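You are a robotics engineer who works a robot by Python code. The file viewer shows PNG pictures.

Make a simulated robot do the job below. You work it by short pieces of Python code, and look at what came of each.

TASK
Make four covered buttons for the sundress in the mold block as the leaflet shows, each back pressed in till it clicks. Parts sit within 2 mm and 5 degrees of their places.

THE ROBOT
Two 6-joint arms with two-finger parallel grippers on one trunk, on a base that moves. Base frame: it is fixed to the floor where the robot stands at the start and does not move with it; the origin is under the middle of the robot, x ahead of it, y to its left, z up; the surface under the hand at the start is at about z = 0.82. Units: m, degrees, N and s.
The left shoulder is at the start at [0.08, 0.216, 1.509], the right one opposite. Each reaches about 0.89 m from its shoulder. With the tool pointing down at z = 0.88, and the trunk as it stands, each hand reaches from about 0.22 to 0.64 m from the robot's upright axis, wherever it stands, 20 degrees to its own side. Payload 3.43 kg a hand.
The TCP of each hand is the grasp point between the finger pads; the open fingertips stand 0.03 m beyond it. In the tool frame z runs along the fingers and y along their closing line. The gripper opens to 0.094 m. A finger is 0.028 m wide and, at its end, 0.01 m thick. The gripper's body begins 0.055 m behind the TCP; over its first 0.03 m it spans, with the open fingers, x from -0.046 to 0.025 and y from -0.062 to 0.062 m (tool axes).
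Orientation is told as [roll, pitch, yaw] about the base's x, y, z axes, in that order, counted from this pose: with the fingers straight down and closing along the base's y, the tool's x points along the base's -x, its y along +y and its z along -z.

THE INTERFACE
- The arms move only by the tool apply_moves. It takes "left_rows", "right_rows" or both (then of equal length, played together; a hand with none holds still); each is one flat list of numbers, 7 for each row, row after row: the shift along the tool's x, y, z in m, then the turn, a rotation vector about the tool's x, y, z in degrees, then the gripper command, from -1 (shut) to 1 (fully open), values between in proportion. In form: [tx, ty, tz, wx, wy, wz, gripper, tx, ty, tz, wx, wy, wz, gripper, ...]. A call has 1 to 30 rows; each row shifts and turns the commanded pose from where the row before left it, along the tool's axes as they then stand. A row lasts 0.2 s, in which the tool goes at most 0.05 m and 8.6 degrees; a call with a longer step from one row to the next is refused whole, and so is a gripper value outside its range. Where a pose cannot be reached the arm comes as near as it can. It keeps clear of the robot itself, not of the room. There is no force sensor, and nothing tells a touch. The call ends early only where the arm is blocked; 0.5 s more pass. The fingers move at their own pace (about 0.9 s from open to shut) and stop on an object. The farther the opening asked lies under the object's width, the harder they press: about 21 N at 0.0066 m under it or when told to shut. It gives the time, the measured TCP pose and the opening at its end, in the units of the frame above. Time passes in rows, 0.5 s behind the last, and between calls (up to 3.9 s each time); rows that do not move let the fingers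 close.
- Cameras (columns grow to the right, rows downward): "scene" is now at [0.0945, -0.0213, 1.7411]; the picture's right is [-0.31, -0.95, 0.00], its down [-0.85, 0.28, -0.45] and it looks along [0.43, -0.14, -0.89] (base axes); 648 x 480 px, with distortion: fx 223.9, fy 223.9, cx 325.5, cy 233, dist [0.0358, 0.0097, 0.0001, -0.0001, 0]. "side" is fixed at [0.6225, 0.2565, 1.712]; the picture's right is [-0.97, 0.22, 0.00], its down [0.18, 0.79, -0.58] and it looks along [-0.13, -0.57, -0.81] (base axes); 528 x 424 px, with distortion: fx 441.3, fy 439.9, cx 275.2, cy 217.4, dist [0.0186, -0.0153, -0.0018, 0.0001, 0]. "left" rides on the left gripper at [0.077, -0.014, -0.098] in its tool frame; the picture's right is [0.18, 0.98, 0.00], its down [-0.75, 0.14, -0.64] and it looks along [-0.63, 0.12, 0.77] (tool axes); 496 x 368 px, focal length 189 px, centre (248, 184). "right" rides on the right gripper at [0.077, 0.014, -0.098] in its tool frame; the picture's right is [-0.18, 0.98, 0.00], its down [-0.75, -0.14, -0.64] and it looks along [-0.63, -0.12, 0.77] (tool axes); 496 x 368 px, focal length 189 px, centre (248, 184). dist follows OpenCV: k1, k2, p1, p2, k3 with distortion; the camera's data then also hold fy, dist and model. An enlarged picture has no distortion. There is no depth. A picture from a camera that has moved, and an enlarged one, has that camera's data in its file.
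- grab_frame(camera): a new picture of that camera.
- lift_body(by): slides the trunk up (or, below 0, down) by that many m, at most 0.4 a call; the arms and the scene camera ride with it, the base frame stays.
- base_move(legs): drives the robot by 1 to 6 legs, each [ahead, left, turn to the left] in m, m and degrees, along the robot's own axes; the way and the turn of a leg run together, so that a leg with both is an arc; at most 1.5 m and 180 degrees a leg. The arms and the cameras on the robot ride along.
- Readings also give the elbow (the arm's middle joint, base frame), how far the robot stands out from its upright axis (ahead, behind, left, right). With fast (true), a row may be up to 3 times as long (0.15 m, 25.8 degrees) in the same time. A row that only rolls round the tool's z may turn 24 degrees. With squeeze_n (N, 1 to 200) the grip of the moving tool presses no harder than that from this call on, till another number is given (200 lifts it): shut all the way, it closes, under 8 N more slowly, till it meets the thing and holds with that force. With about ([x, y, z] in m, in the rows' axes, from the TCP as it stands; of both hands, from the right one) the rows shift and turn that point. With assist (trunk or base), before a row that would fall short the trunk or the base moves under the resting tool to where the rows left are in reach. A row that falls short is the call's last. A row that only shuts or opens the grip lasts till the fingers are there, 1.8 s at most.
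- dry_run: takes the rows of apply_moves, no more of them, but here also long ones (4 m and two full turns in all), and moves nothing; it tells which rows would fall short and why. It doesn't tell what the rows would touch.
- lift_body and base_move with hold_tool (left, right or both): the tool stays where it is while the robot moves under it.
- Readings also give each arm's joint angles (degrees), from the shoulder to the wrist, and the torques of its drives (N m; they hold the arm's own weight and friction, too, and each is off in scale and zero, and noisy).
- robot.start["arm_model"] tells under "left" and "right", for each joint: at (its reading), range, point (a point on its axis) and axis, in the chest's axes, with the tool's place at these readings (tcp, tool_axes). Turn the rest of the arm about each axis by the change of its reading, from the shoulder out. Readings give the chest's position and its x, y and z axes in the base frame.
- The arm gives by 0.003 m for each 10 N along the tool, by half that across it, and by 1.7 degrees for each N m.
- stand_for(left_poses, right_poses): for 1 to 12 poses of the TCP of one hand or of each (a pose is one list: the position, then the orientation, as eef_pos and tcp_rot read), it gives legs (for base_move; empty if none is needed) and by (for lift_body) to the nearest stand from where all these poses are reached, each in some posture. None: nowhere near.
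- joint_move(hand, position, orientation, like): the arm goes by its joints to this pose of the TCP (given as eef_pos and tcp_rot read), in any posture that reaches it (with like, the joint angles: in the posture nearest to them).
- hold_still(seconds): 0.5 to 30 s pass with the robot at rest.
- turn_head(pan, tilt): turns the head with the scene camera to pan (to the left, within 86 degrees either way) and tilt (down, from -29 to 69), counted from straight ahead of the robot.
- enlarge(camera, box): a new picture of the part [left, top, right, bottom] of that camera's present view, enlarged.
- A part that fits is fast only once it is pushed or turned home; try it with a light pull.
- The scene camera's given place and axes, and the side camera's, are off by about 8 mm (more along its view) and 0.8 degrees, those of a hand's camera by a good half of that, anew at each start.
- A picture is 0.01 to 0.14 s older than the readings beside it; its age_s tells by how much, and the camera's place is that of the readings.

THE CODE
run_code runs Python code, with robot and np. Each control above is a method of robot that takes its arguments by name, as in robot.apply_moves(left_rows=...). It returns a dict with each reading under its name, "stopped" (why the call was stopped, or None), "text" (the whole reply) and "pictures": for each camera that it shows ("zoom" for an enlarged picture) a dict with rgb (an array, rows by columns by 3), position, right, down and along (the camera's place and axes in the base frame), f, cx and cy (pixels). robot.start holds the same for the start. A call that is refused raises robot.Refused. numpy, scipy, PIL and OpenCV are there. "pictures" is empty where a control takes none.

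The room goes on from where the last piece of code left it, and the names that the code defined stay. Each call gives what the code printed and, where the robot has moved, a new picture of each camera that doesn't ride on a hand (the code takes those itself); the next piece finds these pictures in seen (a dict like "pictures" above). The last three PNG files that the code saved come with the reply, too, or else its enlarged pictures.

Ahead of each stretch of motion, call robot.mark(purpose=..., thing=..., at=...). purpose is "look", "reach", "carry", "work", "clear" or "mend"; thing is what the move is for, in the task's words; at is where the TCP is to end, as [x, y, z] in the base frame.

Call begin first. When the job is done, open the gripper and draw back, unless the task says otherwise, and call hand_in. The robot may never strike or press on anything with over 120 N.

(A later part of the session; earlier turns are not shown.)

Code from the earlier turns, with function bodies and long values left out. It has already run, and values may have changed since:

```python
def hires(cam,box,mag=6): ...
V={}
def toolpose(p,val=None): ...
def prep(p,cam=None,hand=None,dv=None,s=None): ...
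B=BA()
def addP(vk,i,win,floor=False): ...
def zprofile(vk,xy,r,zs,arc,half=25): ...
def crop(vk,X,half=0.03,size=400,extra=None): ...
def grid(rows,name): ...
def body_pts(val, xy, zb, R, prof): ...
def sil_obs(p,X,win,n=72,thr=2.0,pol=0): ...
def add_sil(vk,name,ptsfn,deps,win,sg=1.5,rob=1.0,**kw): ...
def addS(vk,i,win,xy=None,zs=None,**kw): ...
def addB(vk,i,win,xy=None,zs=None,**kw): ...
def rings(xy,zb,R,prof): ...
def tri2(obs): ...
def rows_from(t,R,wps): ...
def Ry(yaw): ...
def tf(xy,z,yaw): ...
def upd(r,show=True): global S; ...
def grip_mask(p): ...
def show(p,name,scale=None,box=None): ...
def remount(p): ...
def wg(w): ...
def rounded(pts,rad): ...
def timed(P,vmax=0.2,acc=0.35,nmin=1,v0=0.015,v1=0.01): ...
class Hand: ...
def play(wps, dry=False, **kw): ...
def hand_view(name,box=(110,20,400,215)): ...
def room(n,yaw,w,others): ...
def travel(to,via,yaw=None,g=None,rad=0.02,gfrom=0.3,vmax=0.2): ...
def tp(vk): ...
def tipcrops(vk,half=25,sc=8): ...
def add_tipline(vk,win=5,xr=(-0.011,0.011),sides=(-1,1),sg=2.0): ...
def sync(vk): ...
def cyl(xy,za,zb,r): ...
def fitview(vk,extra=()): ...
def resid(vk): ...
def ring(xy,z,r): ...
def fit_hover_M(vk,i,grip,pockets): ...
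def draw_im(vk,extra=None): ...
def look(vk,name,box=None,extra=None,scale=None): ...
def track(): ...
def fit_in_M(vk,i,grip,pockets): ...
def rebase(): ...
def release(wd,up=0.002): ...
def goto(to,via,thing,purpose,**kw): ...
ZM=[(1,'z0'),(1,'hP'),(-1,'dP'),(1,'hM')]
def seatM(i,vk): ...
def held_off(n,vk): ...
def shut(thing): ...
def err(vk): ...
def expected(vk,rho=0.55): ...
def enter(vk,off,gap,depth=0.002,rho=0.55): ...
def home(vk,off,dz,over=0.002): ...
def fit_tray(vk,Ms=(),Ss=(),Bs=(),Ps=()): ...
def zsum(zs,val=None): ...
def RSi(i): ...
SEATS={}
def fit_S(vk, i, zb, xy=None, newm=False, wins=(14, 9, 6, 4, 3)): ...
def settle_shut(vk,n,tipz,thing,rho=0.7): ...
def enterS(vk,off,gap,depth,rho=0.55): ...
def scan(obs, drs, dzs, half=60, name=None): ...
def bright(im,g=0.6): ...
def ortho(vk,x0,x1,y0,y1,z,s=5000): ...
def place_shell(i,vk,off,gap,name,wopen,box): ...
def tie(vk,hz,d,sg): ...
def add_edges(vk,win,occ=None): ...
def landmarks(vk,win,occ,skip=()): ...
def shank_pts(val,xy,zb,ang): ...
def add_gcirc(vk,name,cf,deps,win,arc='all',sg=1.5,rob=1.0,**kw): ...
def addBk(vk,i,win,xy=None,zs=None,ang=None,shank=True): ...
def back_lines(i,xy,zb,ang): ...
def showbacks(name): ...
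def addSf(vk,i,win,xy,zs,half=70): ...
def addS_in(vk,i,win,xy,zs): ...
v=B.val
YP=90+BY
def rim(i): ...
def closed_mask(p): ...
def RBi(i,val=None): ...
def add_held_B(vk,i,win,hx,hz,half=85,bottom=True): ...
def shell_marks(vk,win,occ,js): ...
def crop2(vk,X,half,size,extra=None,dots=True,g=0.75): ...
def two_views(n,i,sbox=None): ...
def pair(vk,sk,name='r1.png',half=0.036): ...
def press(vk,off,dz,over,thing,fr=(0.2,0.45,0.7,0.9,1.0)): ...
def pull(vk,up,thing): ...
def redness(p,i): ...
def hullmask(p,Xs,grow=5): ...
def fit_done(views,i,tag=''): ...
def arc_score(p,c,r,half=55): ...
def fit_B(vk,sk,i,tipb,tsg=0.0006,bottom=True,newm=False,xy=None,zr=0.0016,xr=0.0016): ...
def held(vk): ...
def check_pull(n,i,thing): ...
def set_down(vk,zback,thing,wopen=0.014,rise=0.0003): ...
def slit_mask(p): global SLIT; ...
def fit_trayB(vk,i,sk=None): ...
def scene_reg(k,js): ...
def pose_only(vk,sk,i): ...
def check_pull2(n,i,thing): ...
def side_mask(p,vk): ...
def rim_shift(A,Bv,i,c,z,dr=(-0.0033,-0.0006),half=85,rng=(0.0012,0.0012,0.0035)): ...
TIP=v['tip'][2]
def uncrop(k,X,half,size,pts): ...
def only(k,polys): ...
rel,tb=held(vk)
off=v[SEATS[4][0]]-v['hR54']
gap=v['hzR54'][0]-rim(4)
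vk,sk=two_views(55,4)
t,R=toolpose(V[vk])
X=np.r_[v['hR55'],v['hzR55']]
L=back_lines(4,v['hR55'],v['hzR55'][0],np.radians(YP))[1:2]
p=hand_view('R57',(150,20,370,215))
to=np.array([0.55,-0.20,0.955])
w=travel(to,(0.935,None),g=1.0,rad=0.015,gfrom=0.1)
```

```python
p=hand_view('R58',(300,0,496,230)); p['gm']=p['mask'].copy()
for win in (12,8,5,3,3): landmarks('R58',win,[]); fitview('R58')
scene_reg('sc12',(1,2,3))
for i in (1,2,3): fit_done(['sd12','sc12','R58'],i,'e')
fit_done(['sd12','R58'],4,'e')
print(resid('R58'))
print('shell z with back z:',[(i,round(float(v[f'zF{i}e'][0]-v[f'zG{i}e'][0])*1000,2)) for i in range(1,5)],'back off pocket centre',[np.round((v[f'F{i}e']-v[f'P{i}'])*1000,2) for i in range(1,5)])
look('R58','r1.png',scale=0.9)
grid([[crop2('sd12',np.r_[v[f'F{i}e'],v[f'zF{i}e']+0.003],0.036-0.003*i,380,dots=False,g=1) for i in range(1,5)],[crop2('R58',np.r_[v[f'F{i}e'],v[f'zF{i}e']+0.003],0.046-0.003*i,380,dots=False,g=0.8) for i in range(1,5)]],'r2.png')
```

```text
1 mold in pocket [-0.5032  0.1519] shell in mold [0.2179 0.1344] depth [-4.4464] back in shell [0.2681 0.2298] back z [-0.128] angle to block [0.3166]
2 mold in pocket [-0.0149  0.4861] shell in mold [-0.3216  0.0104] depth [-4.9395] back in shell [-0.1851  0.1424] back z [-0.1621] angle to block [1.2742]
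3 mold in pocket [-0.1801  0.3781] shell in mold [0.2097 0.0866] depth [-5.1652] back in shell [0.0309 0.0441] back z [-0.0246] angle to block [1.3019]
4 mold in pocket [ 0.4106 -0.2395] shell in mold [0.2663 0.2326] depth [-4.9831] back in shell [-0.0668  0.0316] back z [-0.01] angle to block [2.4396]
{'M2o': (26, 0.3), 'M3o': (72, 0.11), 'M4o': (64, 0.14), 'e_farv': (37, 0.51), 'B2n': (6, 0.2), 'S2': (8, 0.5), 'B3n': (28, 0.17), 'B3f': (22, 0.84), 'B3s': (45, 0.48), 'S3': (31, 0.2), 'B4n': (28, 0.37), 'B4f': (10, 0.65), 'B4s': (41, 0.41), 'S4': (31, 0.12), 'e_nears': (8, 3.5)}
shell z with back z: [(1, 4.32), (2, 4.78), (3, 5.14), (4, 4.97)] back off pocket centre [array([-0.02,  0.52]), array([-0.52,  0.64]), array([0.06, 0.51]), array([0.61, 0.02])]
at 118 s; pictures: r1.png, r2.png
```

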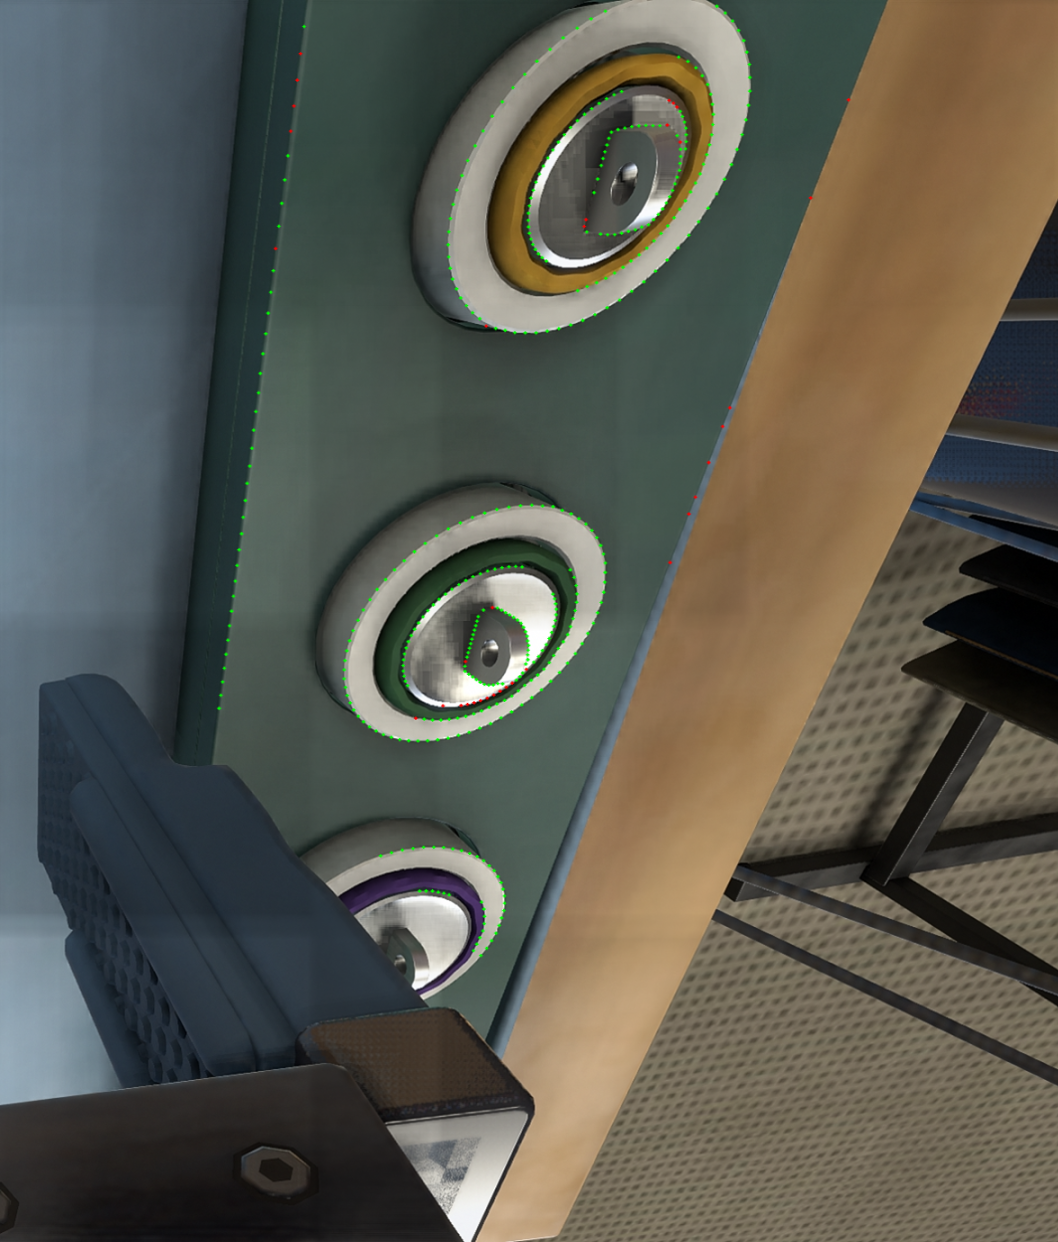

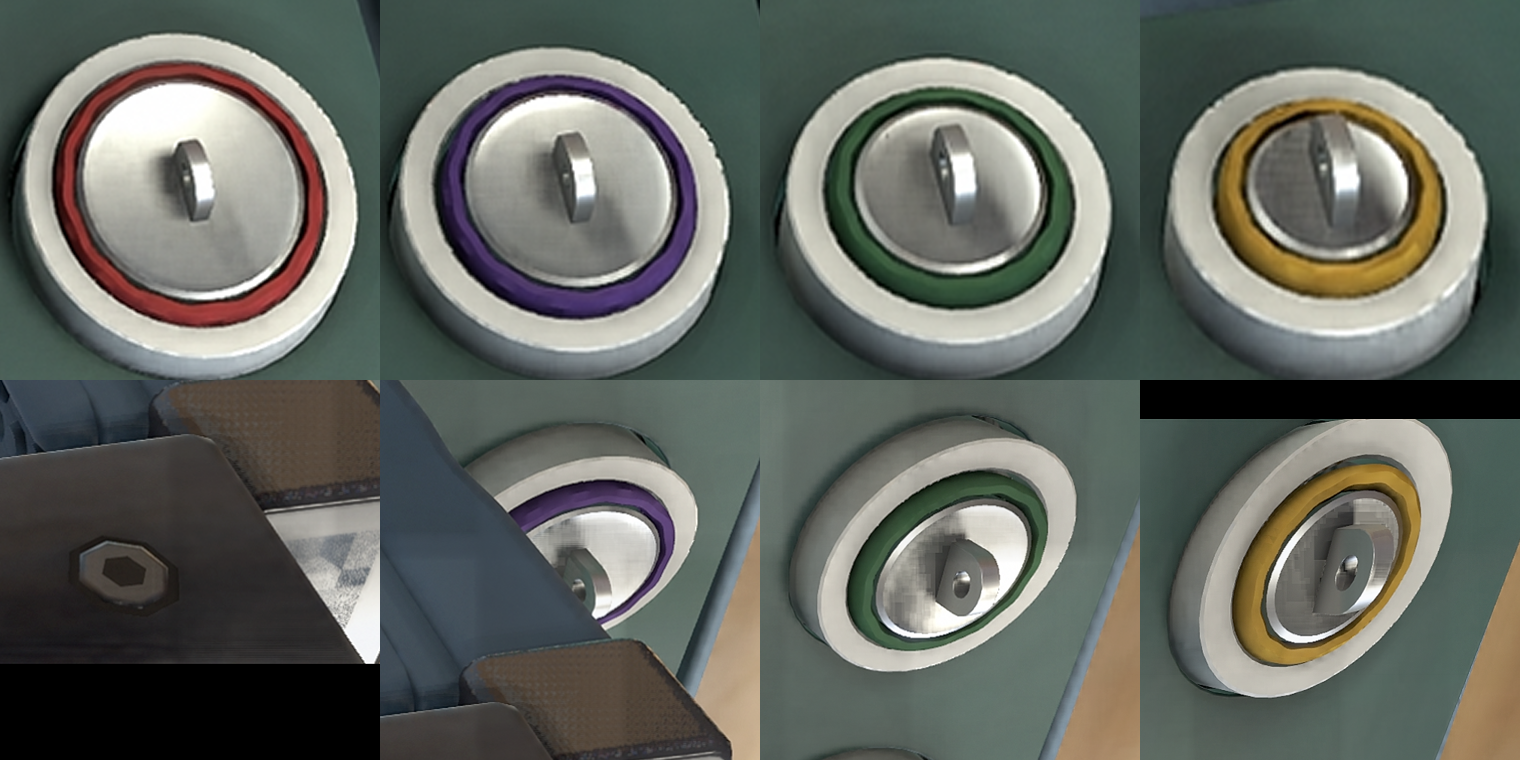

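Request:
hand_in()

```text
Handed in.
```

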